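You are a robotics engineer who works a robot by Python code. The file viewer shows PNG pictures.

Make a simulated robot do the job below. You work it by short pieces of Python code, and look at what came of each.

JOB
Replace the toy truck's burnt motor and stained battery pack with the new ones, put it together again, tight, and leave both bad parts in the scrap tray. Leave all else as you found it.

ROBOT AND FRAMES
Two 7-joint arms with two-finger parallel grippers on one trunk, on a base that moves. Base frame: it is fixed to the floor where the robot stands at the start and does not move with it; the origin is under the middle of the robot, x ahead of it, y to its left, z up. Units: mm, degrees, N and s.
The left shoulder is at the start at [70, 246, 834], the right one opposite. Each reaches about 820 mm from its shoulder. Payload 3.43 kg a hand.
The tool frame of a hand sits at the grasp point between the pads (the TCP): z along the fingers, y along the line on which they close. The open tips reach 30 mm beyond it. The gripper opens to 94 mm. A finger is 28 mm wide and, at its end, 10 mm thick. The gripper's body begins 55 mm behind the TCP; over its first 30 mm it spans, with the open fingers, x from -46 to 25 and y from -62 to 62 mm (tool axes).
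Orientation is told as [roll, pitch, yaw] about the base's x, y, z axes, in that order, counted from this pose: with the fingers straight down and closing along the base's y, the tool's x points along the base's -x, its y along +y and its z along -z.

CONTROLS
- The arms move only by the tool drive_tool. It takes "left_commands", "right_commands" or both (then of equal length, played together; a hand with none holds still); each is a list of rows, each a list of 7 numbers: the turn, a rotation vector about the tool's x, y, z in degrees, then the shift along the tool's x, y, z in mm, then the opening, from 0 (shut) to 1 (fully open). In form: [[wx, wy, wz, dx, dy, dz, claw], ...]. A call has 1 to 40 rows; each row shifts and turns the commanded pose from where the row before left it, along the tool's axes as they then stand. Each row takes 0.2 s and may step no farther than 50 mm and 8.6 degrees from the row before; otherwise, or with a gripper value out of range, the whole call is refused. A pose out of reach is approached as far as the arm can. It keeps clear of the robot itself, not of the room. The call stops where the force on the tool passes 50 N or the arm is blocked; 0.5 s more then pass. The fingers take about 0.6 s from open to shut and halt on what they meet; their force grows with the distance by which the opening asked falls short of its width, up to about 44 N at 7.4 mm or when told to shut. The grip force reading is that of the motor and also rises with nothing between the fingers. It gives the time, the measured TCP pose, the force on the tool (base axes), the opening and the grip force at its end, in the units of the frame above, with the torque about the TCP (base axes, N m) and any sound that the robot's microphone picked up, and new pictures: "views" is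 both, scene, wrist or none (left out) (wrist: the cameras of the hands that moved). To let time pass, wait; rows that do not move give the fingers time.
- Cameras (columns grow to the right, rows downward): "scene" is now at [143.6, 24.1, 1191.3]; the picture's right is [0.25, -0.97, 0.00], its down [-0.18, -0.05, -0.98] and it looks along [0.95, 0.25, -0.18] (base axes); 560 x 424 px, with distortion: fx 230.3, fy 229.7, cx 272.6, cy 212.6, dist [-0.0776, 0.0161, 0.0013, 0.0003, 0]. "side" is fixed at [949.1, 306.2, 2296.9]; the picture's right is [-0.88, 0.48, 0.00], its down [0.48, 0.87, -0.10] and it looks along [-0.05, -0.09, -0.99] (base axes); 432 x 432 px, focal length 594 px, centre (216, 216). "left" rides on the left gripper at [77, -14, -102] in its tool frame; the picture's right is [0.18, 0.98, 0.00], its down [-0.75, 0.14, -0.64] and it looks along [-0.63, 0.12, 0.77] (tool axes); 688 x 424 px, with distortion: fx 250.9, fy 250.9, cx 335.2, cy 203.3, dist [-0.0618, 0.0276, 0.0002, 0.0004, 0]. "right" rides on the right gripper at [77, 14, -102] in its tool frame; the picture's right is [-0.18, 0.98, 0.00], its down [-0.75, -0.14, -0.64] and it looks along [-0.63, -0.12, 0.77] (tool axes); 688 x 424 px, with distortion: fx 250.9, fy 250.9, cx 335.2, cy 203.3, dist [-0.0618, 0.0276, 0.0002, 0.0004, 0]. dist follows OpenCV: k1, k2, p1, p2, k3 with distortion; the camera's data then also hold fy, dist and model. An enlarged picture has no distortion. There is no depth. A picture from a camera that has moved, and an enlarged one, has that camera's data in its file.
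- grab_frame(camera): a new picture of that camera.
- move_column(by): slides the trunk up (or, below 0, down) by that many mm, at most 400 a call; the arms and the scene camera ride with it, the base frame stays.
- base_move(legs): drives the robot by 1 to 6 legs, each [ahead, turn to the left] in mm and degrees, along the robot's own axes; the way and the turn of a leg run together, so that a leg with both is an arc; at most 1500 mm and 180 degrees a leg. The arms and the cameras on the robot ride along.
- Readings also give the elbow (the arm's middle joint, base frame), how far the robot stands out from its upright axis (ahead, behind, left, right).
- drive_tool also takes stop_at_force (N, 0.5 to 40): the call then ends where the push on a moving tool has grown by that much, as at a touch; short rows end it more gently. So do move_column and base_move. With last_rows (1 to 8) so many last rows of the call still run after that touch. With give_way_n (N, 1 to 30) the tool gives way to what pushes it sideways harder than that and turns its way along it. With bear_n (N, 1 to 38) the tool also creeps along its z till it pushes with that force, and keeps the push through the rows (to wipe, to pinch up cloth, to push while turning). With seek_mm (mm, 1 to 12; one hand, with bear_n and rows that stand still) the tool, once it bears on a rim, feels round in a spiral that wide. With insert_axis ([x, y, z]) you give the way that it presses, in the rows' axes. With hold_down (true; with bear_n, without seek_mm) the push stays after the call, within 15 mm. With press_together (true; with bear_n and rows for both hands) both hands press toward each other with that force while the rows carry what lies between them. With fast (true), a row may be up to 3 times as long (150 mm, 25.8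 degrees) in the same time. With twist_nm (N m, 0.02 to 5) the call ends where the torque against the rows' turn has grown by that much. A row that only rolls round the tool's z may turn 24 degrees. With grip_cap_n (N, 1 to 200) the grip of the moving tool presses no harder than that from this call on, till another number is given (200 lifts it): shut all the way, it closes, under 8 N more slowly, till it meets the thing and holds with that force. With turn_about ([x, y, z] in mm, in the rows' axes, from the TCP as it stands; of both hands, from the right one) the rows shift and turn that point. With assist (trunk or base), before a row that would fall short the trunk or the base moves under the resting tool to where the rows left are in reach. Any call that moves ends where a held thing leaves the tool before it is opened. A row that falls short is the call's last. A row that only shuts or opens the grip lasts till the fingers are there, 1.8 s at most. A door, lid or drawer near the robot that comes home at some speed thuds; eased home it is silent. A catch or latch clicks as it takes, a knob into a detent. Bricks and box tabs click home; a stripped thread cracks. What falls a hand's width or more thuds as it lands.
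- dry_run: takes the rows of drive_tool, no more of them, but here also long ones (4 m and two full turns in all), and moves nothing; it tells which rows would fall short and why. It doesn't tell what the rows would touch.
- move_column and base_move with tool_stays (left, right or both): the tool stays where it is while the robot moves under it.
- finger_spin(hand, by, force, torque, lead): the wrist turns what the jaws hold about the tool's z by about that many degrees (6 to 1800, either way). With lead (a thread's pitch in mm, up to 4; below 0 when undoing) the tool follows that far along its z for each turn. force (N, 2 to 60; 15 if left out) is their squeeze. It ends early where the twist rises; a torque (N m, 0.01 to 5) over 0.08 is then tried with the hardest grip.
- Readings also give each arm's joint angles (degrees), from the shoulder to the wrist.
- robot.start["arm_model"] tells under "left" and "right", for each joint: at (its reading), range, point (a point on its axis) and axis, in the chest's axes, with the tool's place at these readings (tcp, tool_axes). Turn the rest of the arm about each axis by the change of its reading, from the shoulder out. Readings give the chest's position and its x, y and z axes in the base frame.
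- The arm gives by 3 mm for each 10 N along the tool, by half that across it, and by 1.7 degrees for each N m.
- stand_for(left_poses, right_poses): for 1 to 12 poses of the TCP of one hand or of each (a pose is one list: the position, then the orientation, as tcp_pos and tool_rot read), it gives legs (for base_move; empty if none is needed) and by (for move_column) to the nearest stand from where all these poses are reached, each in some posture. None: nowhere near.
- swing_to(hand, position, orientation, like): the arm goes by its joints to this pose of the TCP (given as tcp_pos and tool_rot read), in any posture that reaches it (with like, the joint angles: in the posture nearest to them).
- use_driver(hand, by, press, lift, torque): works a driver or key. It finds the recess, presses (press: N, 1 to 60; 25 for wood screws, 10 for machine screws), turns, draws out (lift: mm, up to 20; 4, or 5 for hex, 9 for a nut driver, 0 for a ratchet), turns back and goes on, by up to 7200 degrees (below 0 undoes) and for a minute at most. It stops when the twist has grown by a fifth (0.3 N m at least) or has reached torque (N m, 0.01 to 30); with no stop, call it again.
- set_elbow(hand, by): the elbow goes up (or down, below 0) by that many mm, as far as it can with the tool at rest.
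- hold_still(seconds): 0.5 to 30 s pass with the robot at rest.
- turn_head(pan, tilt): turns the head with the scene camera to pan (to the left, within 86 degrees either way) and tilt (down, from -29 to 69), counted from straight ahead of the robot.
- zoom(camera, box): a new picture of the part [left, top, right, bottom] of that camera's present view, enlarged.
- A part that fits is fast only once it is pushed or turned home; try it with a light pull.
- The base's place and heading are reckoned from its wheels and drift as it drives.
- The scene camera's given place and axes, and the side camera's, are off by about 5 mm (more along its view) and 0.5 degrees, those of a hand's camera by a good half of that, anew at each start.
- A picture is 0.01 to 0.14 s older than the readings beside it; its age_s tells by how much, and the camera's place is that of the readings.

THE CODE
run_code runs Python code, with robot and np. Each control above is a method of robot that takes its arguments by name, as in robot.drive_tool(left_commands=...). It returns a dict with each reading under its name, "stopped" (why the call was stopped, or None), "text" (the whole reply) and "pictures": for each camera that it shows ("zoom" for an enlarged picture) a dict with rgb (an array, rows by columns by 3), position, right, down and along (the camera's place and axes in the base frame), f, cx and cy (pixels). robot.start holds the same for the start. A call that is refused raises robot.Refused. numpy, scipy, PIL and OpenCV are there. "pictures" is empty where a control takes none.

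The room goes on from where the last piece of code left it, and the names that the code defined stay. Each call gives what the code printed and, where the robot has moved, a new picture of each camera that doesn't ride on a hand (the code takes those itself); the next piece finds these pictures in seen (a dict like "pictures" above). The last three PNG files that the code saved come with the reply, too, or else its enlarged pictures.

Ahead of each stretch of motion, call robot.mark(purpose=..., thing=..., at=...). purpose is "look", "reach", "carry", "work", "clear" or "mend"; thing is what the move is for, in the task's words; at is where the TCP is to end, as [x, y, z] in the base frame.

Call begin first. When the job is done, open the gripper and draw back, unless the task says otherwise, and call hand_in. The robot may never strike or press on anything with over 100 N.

Request:
begin()

```text
The code runs in /workdir/runs/start0.
time: 0.0
left_tcp_pos: [427.0, 407.0, 1097.5]
left_tool_rot: [0.0, -0.2, 0.0]
left_force: [0.4, 0.4, 0.9]
left_torque: [0.02, -0.01, -0.01]
left_gripper_width: 93.8
left_gripper_force: 0.0
left_joint angles: [164.4, 5.9, -25.5, 45.1, 75.9, -163.9, 48.9]
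left_elbow: [175.6, 286.6, 1105.0]
right_tcp_pos: [490.4, -460.8, 1001.1]
right_tool_rot: [0.0, -0.1, 0.0]
right_force: [1.1, 0.9, 0.1]
right_torque: [0.01, 0.03, 0.0]
right_gripper_width: 93.8
right_gripper_force: 0.0
right_joint angles: [152.7, 6.3, -37.0, 49.2, 60.5, -132.5, 15.8]
right_elbow: [223.1, -295.2, 1077.7]
trunk travel left (down, up): [-414.0, 426.0]
robot x, y, heading: [0.9, 3.0, 0.0]
stands out: [541.0, 272.0, 470.0, 524.0]
chest position: [-1.0, 0.3, 835.0]
chest axes: [[1.0, 0.0, -0.0001], [0.0, 1.0, 0.0], [0.0001, 0.0, 1.0]]
head pan, tilt: [14.5, 10.5]
at 0 s; pictures: scene, side
```

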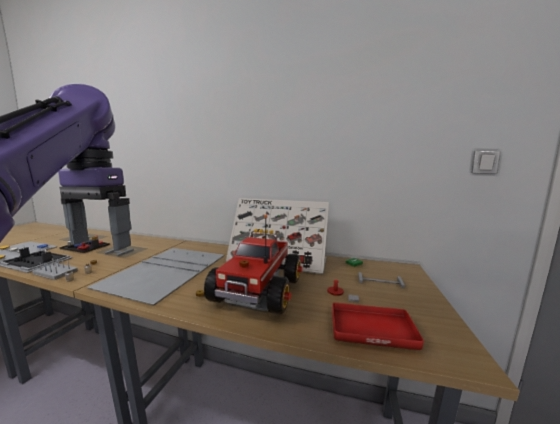

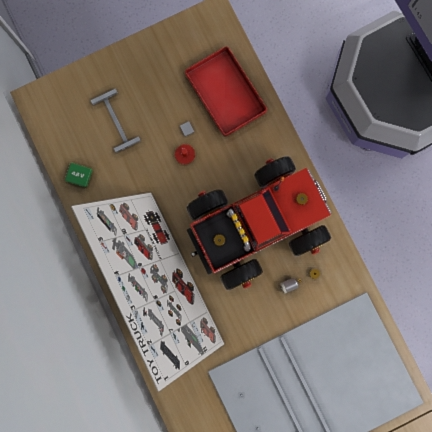

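```python
import numpy as np, cv2
from PIL import Image
print(robot.start.keys())
for k,v in robot.start['pictures'].items():
    print(k,{kk:(vv if kk!='rgb' else vv.shape) for kk,vv in v.items()})
print(robot.start['arm_model'])
def save(p,name,scale=1):
    im=Image.fromarray(p['rgb'] if isinstance(p,dict) else p)
    if scale!=1: im=im.resize((int(im.width*scale),int(im.height*scale)),Image.LANCZOS)
    im.save(name)
def zoom(cam,box,name=None):
    r=robot.zoom(camera=cam,box=box)
    p=r['pictures']['zoom']
    if name: save(p,name)
    return p
z1=zoom('scene',[215,190,345,285],'z1.png')
z2=zoom('side',[60,180,240,400],'z2.png')
z3=zoom('side',[170,140,350,320],'z3.png')
print(z1['rgb'].shape,z2['rgb'].shape)
```

```text
dict_keys(['stopped', 'text', 'time', 'left_tcp_pos', 'left_tool_rot', 'left_force', 'left_torque', 'left_gripper_width', 'left_gripper_force', 'left_joint angles', 'left_elbow', 'right_tcp_pos', 'right_tool_rot', 'right_force', 'right_torque', 'right_gripper_width', 'right_gripper_force', 'right_joint angles', 'right_elbow', 'trunk travel left (down, up)', 'robot x, y, heading', 'stands out', 'chest position', 'chest axes', 'head pan, tilt', 'pictures', 'arm_model'])
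scene {'position': array([ 143.6,   24.1, 1191.3]), 'right': array([ 0.2501, -0.9682,  0.    ]), 'down': array([-0.1763, -0.0455, -0.9833]), 'along': array([ 0.952 ,  0.246 , -0.1821]), 'f': 230.3, 'cx': 272.6, 'cy': 212.6, 'fy': 229.7, 'dist': array([-0.0776,  0.0161,  0.0013,  0.0003,  0.    ]), 'model': 'radial', 'age_s': 0.074, 'rgb': (424, 560, 3)}
right {'position': array([ 414. , -446.1, 1101.4]), 'right': array([ 1.832e-01,  9.831e-01, -4.000e-04]), 'down': array([ 0.7537, -0.1401,  0.642 ]), 'along': array([ 0.6312, -0.1179, -0.7666]), 'f': 250.9, 'cx': 335.2, 'cy': 203.3, 'fy': 250.9, 'dist': array([-0.0618,  0.0276,  0.0002,  0.0004,  0.    ]), 'model': 'radial', 'age_s': 0.073, 'rgb': (424, 688, 3)}
left {'position': array([ 350.6,  392.8, 1197.4]), 'right': array([-1.840e-01,  9.829e-01,  4.000e-04]), 'down': array([0.7497, 0.1401, 0.6469]), 'along': array([ 0.6358,  0.1194, -0.7626]), 'f': 250.9, 'cx': 335.2, 'cy': 203.3, 'fy': 250.9, 'dist': array([-0.0618,  0.0276,  0.0002,  0.0004,  0.    ]), 'model': 'radial', 'age_s': 0.092, 'rgb': (424, 688, 3)}
side {'position': array([ 949.1,  306.2, 2296.9]), 'right': array([-0.878 ,  0.4787,  0.    ]), 'down': array([ 0.4761,  0.8731, -0.1045]), 'along': array([-0.05  , -0.0918, -0.9945]), 'f': 593.5, 'cx': 216.0, 'cy': 216.0, 'age_s': 0.097, 'rgb': (432, 432, 3)}
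{'left': {'at': [164.38, 5.9, -25.52, 45.08, 75.93, -163.87, 48.9], 'range': [[-66.0, 170.0], [-23.0, 147.0], [-147.0, 147.0], [2.0, 144.0], [-164.0, 164.0], [-164.0, 164.0], [-172.0, 172.0]], 'point': [[69.9, 177.1, 0.1], [69.9, 246.3, 0.1], [93.1, 255.2, 83.3], [172.8, 288.8, 269.0], [245.7, 322.2, 345.9], [426.7, 407.7, 453.7], [427.0, 407.8, 398.7]], 'axis': [[0.0, -1.0, 0.0], [-0.9631, 0.0, 0.2691], [-0.2676, -0.1028, -0.958], [-0.4398, 0.8977, 0.0266], [-0.796, -0.376, -0.4743], [-0.6548, -0.5701, 0.4963], [-0.0044, -0.0018, 1.0]], 'slides': [False, False, False, False, False, False, False], 'tcp': [427.6, 408.0, 263.7], 'tool_axes': [[-1.0, 0.0002, -0.0044], [0.0002, 1.0, 0.0018], [0.0044, 0.0018, -1.0]]}, 'right': {'at': [152.74, 6.26, -37.03, 49.17, 60.52, -132.5, 15.81], 'range': [[-66.0, 170.0], [-23.0, 147.0], [-147.0, 147.0], [2.0, 144.0], [-164.0, 164.0], [-164.0, 164.0], [-172.0, 172.0]], 'point': [[69.9, -177.1, 0.1], [69.9, -246.3, 0.1], [109.4, -255.7, 76.8], [221.9, -295.6, 243.4], [305.8, -342.5, 298.9], [490.5, -461.8, 357.4], [490.5, -461.8, 302.4]], 'axis': [[0.0, -1.0, 0.0], [0.889, 0.0, -0.458], [0.4553, -0.109, 0.8837], [0.5752, 0.7936, -0.1984], [0.8119, -0.5242, 0.257], [0.2363, -0.8333, -0.4999], [0.0005, -0.0002, -1.0]], 'slides': [False, False, False, False, False, False, False], 'tcp': [490.6, -461.8, 167.4], 'tool_axes': [[-1.0, -0.0001, -0.0005], [-0.0001, 1.0, -0.0002], [0.0005, -0.0002, -1.0]]}}
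(420, 560, 3) (432, 432, 3)
at 0 s; pictures: z1.png, z2.png, z3.png
```

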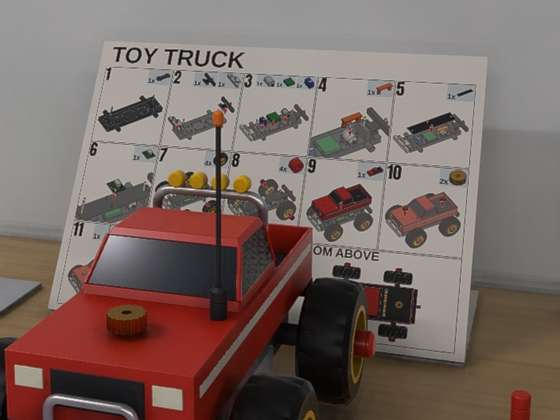

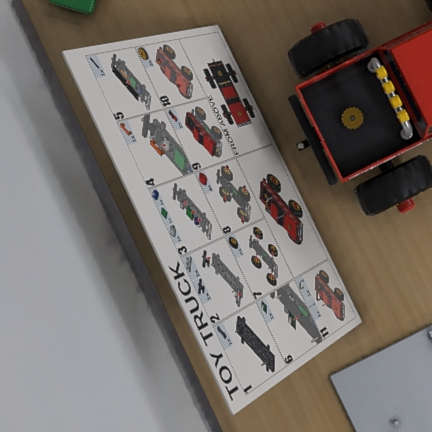

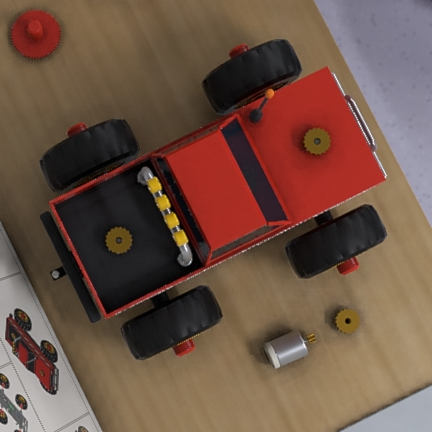

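```python
print({k:v for k,v in z2.items() if k!='rgb'})
print({k:v for k,v in z1.items() if k!='rgb'})
def proj(p,P):
    P=np.atleast_2d(np.array(P,float))-p['position']
    x=P@p['right']/(P@p['along']); y=P@p['down']/(P@p['along'])
    if 'dist' in p and p['dist'] is not None:
        k1,k2,p1,p2,k3=p['dist']; r2=x*x+y*y; rad=1+k1*r2+k2*r2*r2+k3*r2**3
        x,y=x*rad+2*p1*x*y+p2*(r2+2*x*x), y*rad+p1*(r2+2*y*y)+2*p2*x*y
    return np.stack([p['cx']+p['f']*x,p['cy']+p.get('fy',p['f'])*y],1)
def ray(p,uv):
    u,v=uv
    x=(u-p['cx'])/p['f']; y=(v-p['cy'])/p.get('fy',p['f'])
    if 'dist' in p and p['dist'] is not None:
        K=np.array([[p['f'],0,p['cx']],[0,p.get('fy',p['f']),p['cy']],[0,0,1]])
        x,y=cv2.undistortPointsIter(np.array([[[u,v]]],float),K,np.array(p['dist'],float),None,None,(cv2.TERM_CRITERIA_COUNT|cv2.TERM_CRITERIA_EPS,100,1e-9))[0,0]
    d=p['along']+x*p['right']+y*p['down']
    return np.array(p['position'],float),d/np.linalg.norm(d)
def atz(p,uv,z):
    o,d=ray(p,uv); return o+d*(z-o[2])/d[2]
def tri(*obs):
    A=np.zeros((3,3));b=np.zeros(3);rs=[]
    for p,uv in obs:
        o,d=ray(p,uv); M=np.eye(3)-np.outer(d,d); A+=M;b+=M@o; rs.append((o,M))
    X=np.linalg.solve(A,b)
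    return X,[round(float(np.linalg.norm(M@(X-o))),1) for o,M in rs]
def mosaic_side(x0,y0,nx,ny):
    out=np.zeros((ny*432,nx*432,3),np.uint8)
    for j in range(ny):
        for i in range(nx):
            p=zoom('side',[x0+72*i,y0+72*j,x0+72*(i+1),y0+72*(j+1)])
            out[432*j:432*(j+1),432*i:432*(i+1)]=p['rgb']
            if i==0 and j==0: first=p
    return out,first
M0,f0=mosaic_side(0,0,6,6)
print({k:v for k,v in f0.items() if k!='rgb'})
Image.fromarray(M0).save('side_full0.png')
src=np.float32([[160,391],[72,205],[151,192],[226,342]])*6
dst=np.float32([[0,0],[1800,0],[1800,1150],[0,1150]])+20
H=cv2.getPerspectiveTransform(src,dst)
W=cv2.warpPerspective(M0,H,(1840,1190),flags=cv2.INTER_CUBIC)
Image.fromarray(W).save('sheet.png')
```

```text
{'position': array([ 949.1,  306.2, 2296.9]), 'right': array([-0.878 ,  0.4787,  0.    ]), 'down': array([ 0.4761,  0.8731, -0.1045]), 'along': array([-0.05  , -0.0918, -0.9945]), 'f': 1165.3, 'cx': 345.6, 'cy': 70.7, 'age_s': 0.097}
{'position': array([ 143.6,   24.1, 1191.3]), 'right': array([ 0.2501, -0.9682,  0.    ]), 'down': array([-0.1763, -0.0455, -0.9833]), 'along': array([ 0.952 ,  0.246 , -0.1821]), 'f': 978.9, 'cx': 247.7, 'cy': 102.2, 'age_s': 0.074}
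{'position': array([ 949.1,  306.2, 2296.9]), 'right': array([-0.878 ,  0.4787,  0.    ]), 'down': array([ 0.4761,  0.8731, -0.1045]), 'along': array([-0.05  , -0.0918, -0.9945]), 'f': 3560.7, 'cx': 1296.0, 'cy': 1296.0, 'age_s': 0.097}
at 0 s; pictures: sheet.png
```

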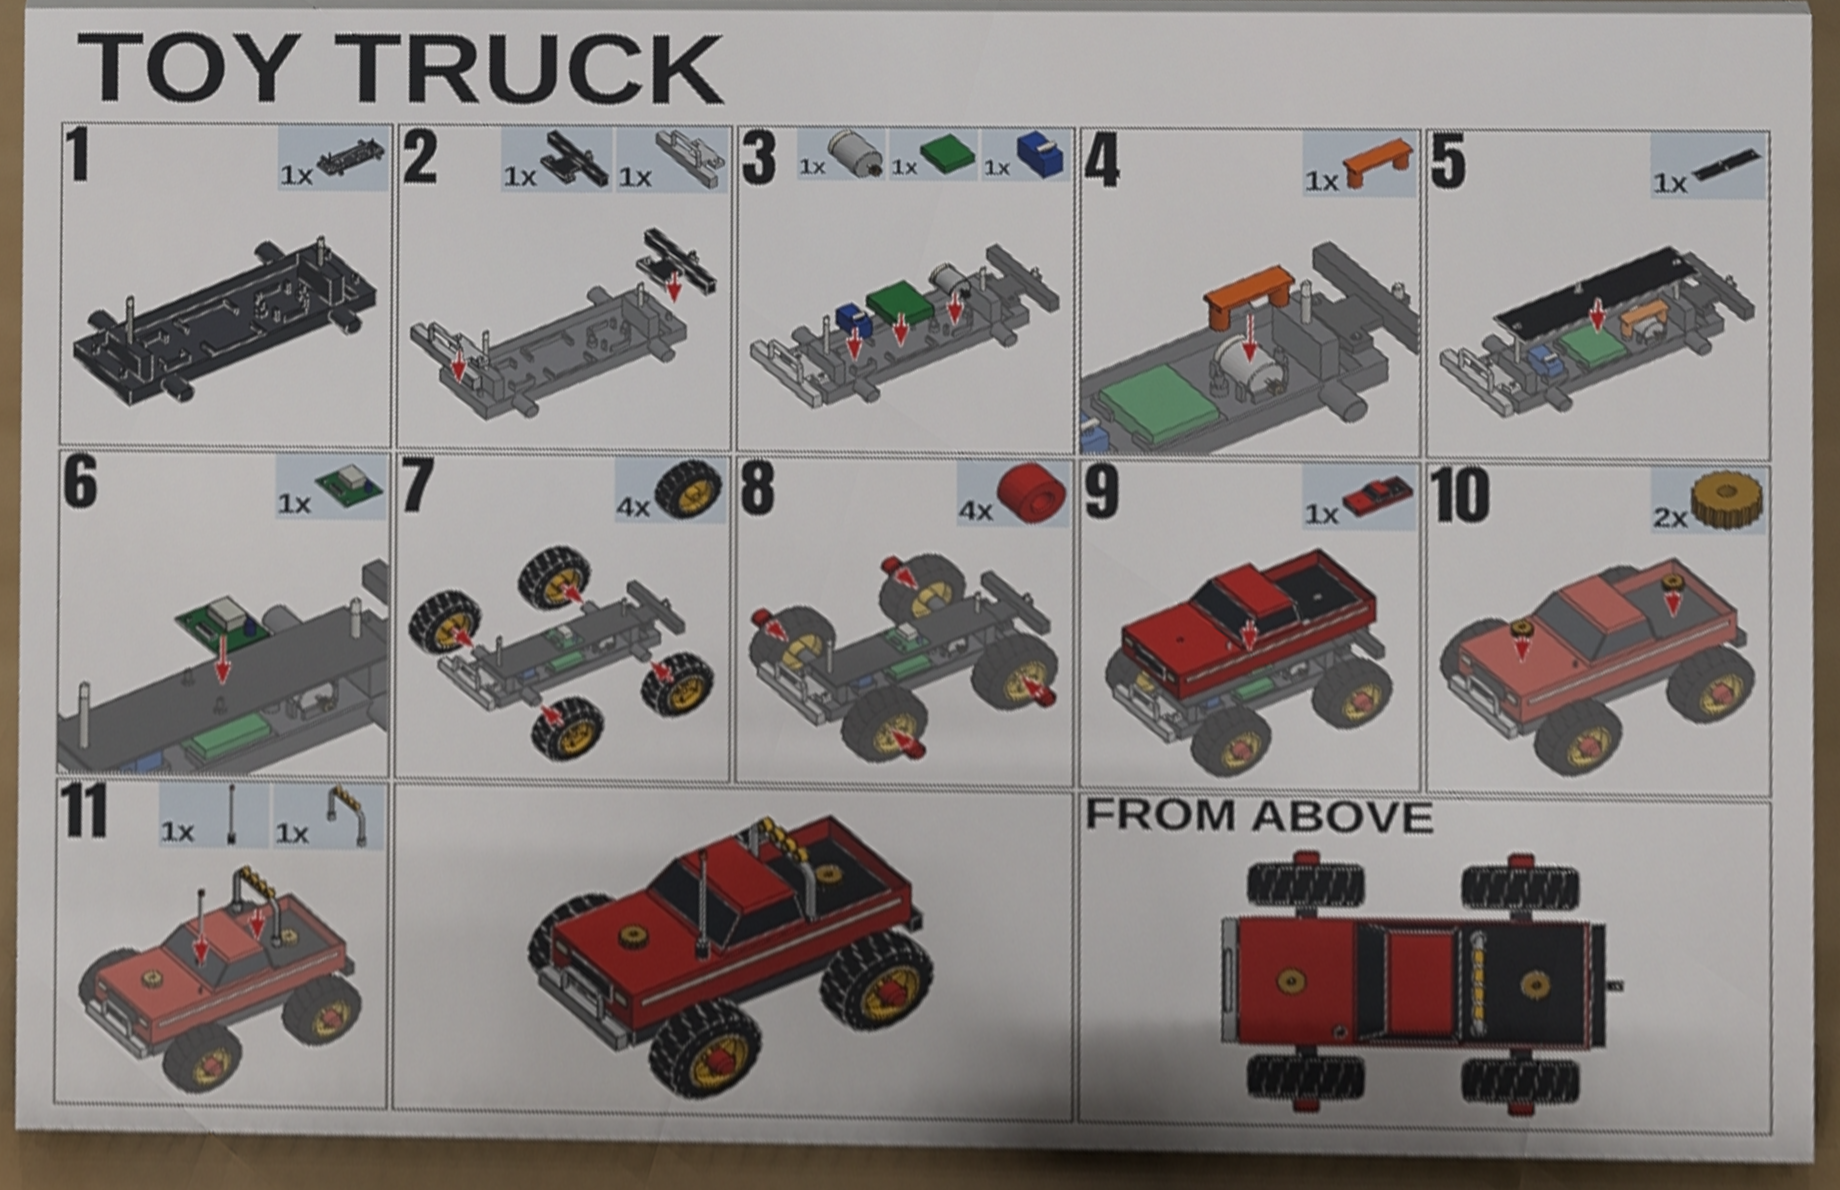

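```python
def crop(img,box,s,name):
    c=img[box[1]:box[3],box[0]:box[2]]
    c=cv2.resize(c,None,fx=s,fy=s,interpolation=cv2.INTER_CUBIC)
    Image.fromarray(c).save(name)
crop(W,[730,120,1780,460],1.8,'a.png')
crop(W,[50,120,740,780],2.2,'b.png')
crop(M0,[950,800,2100,1900],1.4,'c.png')
```

```text
at 0 s; pictures: a.png, b.png, c.png
```

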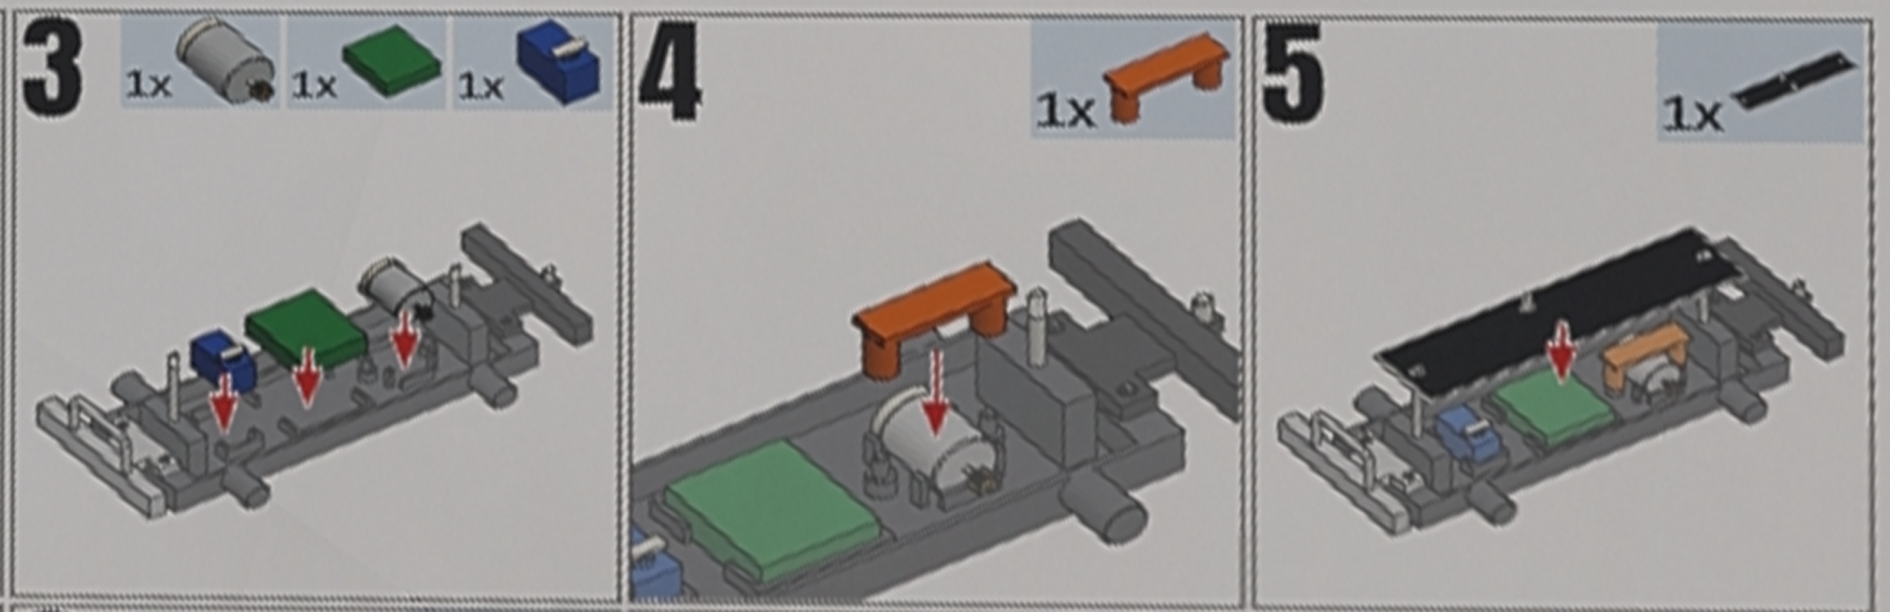

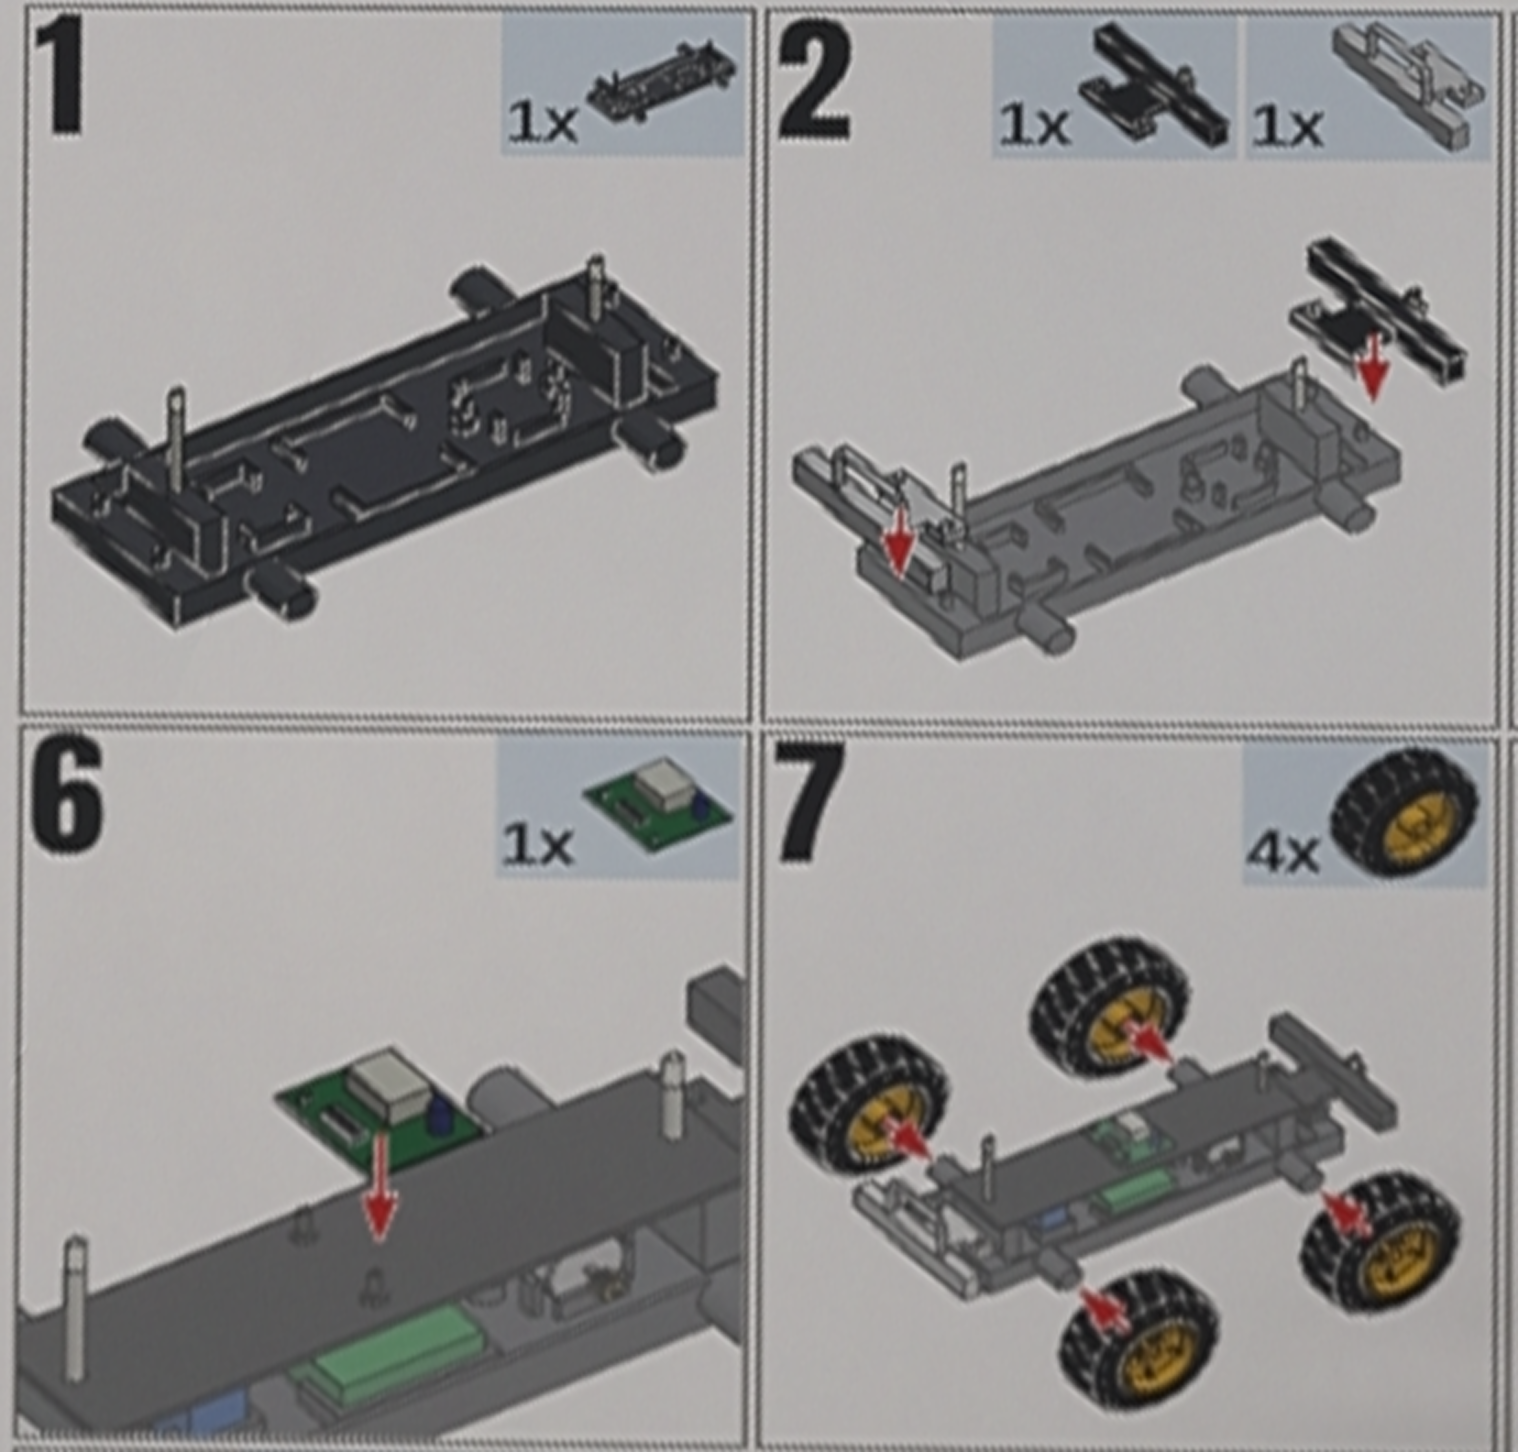

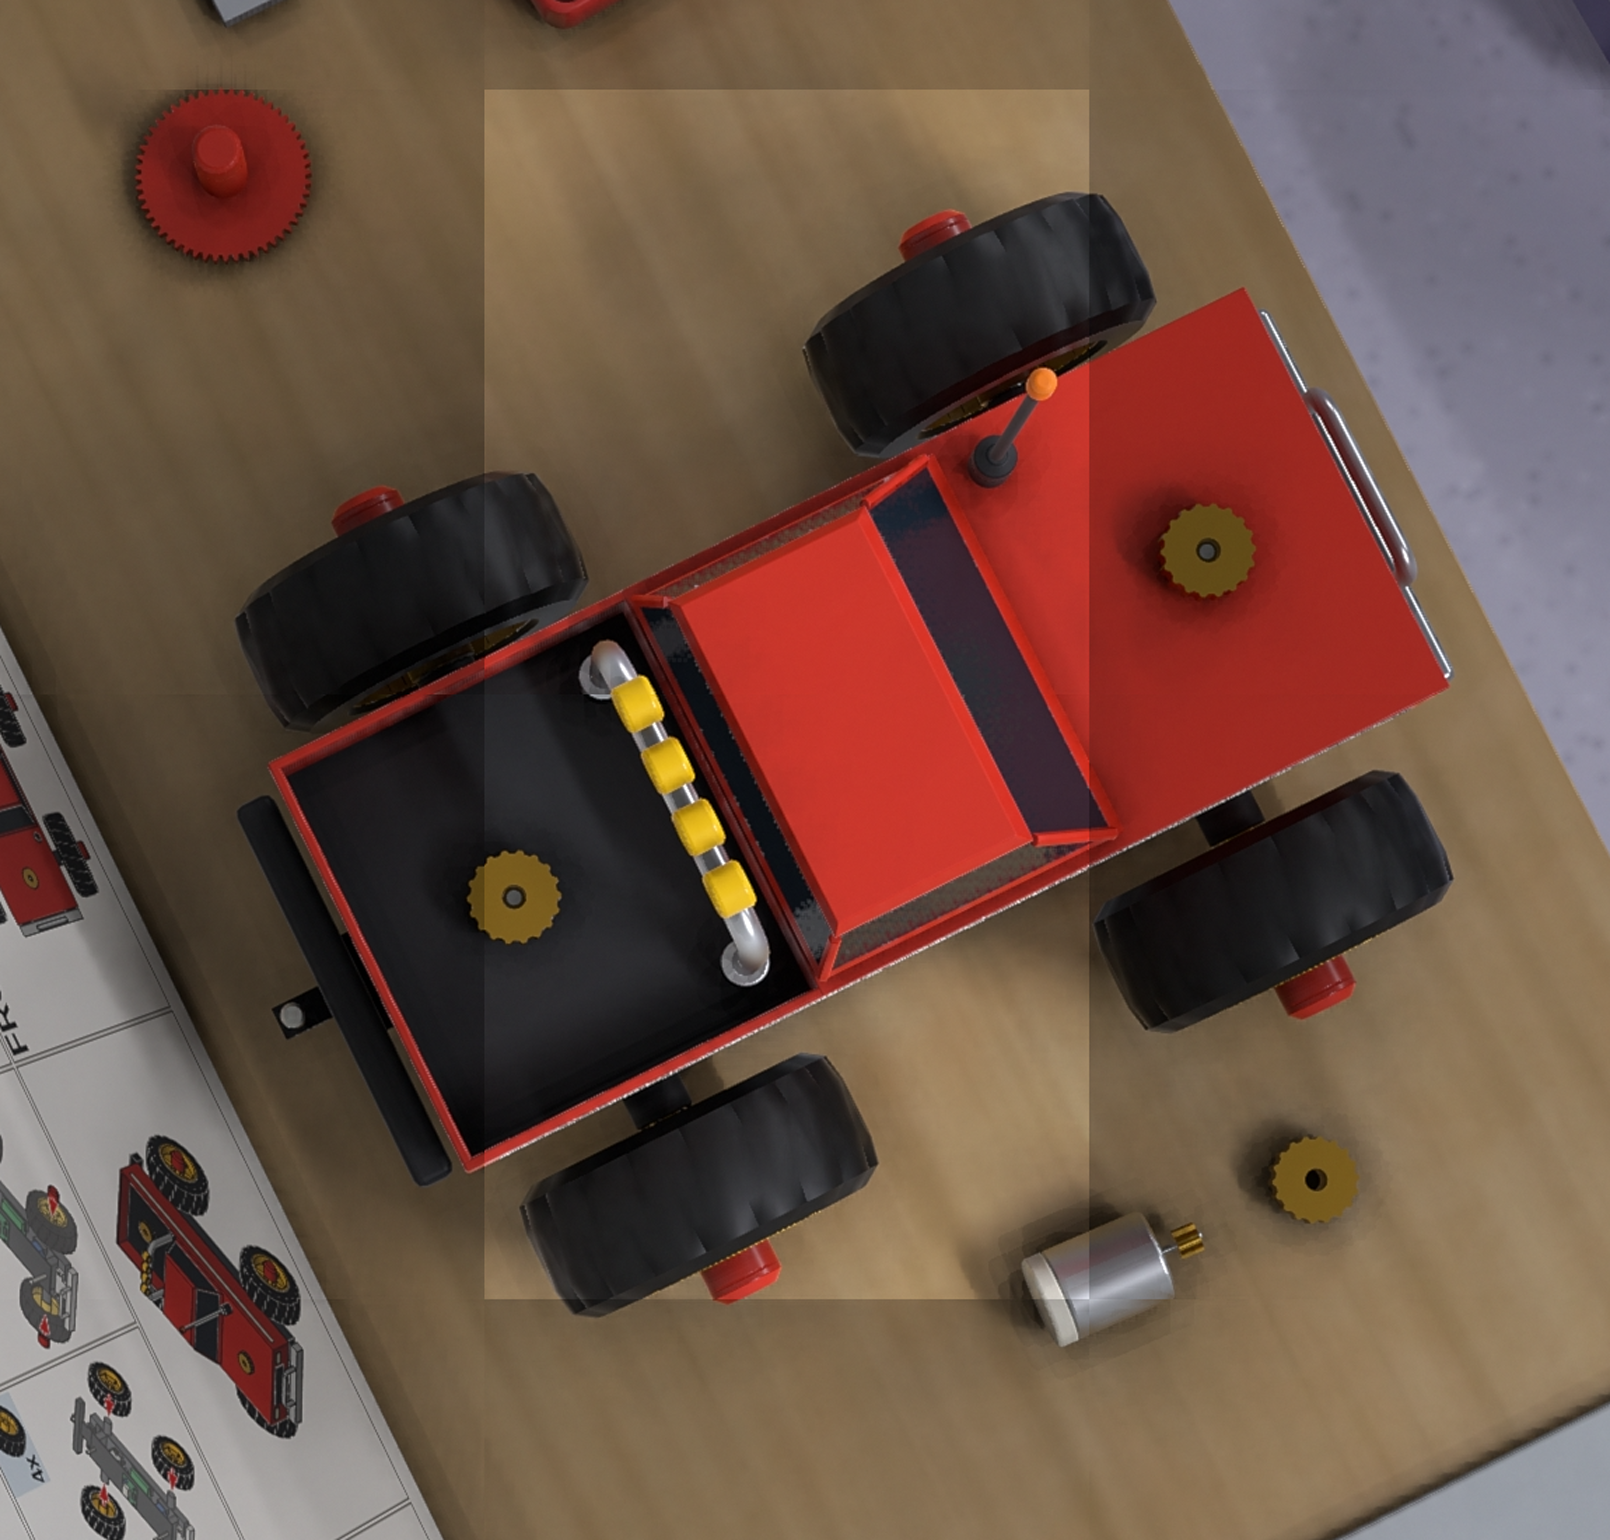

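View /workdir/runs/start0/side_full0.png

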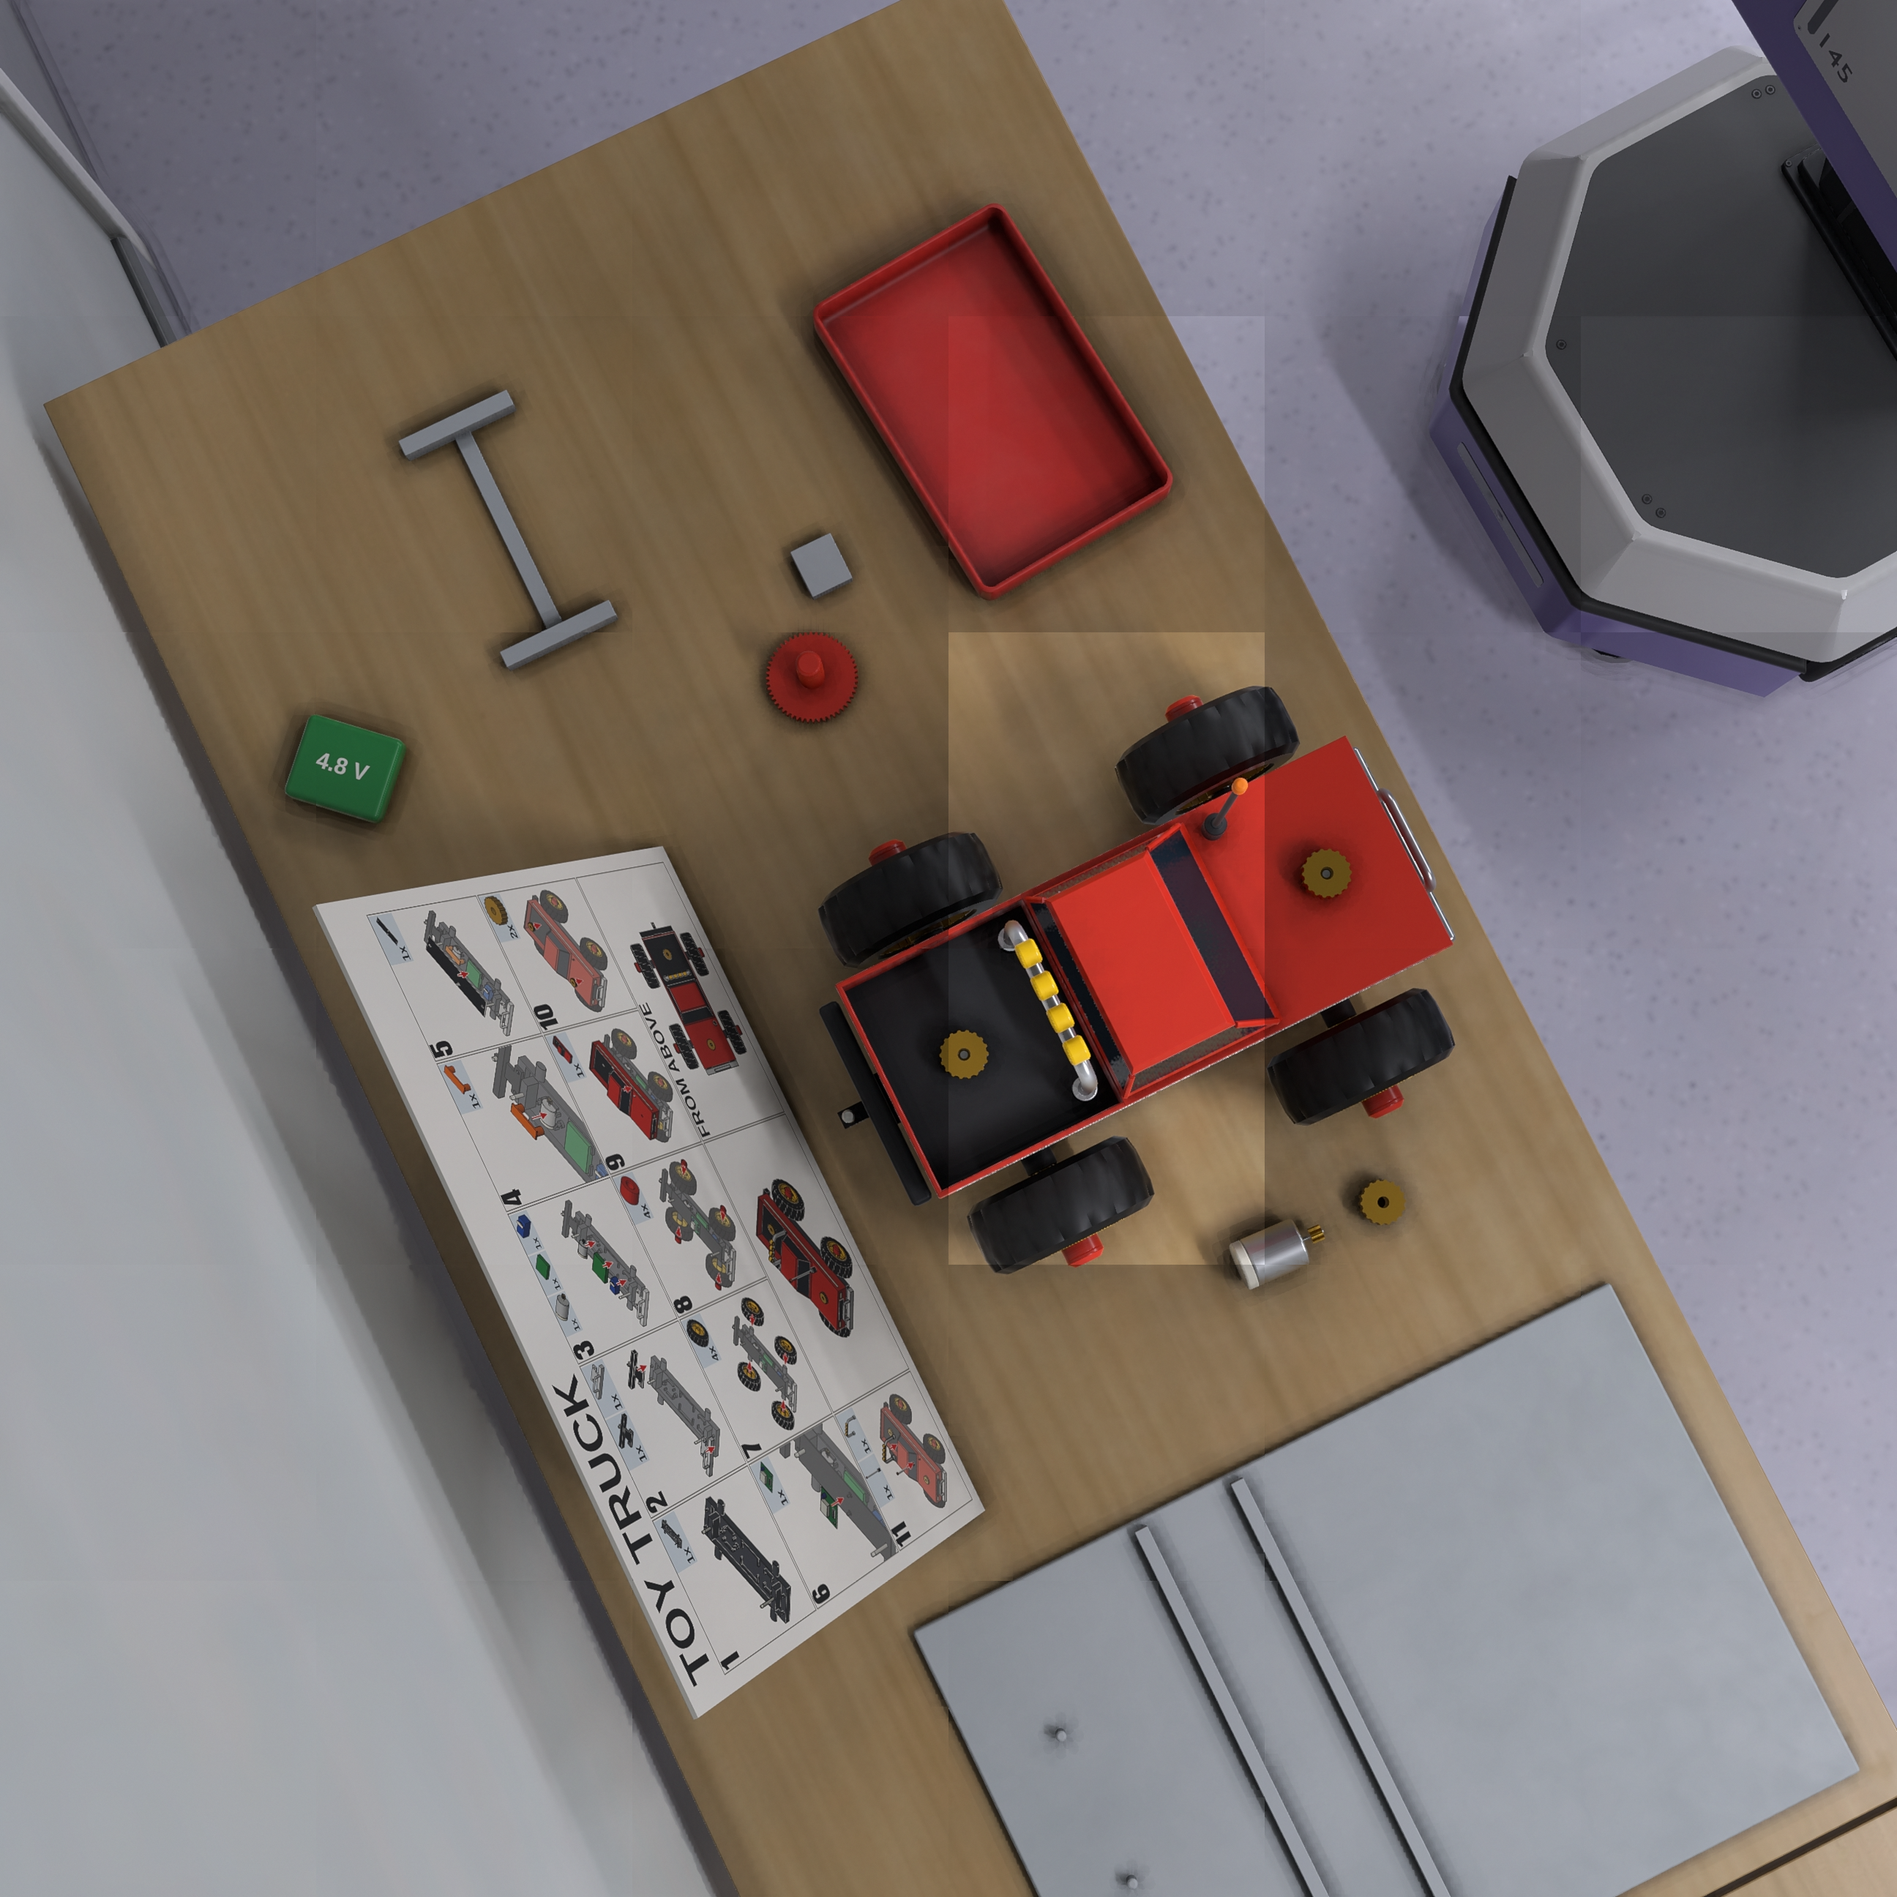

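```python
S0=dict(f0); S0['rgb']=M0
def mosaic(cam,x0,y0,nx,ny,s=6):
    # returns a virtual pinhole picture built from enlarged pictures
    base=robot.grab_frame(camera=cam)['pictures'][cam]
    Hh,Ww=base['rgb'].shape[:2]
    w=Ww/s;h=Hh/s
    ps=[]
    for j in range(ny):
        for i in range(nx):
            ps.append(zoom(cam,[x0+w*i*0.92,y0+h*j*0.92,x0+w*i*0.92+w,y0+h*j*0.92+h]))
    f=ps[0]['f']
    ext=np.array([[(0-p['cx'])/p['f'],(0-p['cy'])/p['f'],(p['rgb'].shape[1]-p['cx'])/p['f'],(p['rgb'].shape[0]-p['cy'])/p['f']] for p in ps])
    xa,ya=ext[:,0].min(),ext[:,1].min(); xb,yb=ext[:,2].max(),ext[:,3].max()
    Wd,Hd=int((xb-xa)*f),int((yb-ya)*f); cx,cy=-xa*f,-ya*f
    out=np.zeros((Hd,Wd,3),np.uint8)
    for p in ps:
        k=f/p['f']
        A=np.float32([[k,0,cx-k*p['cx']+0.5*(k-1)],[0,k,cy-k*p['cy']+0.5*(k-1)]])
        im=cv2.warpAffine(p['rgb'],A,(Wd,Hd),flags=cv2.INTER_LINEAR,borderMode=cv2.BORDER_REPLICATE)
        m=cv2.warpAffine(np.ones(p['rgb'].shape[:2],np.uint8),A,(Wd,Hd),flags=cv2.INTER_NEAREST)>0
        out[m]=im[m]
    q={k:ps[0][k] for k in ['position','right','down','along']}
    q.update(f=f,cx=cx,cy=cy,rgb=out)
    return q
C0=mosaic('scene',170,200,3,2)
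save(C0,'a.png')
C0b=mosaic('scene',0,215,3,2)
save(C0b,'b.png')
l=robot.start['pictures']['left'];r=robot.start['pictures']['right']
save(np.vstack([l['rgb'],r['rgb']]),'c.png',1.5)
```

```text
at 0 s; pictures: a.png, b.png, c.png
```

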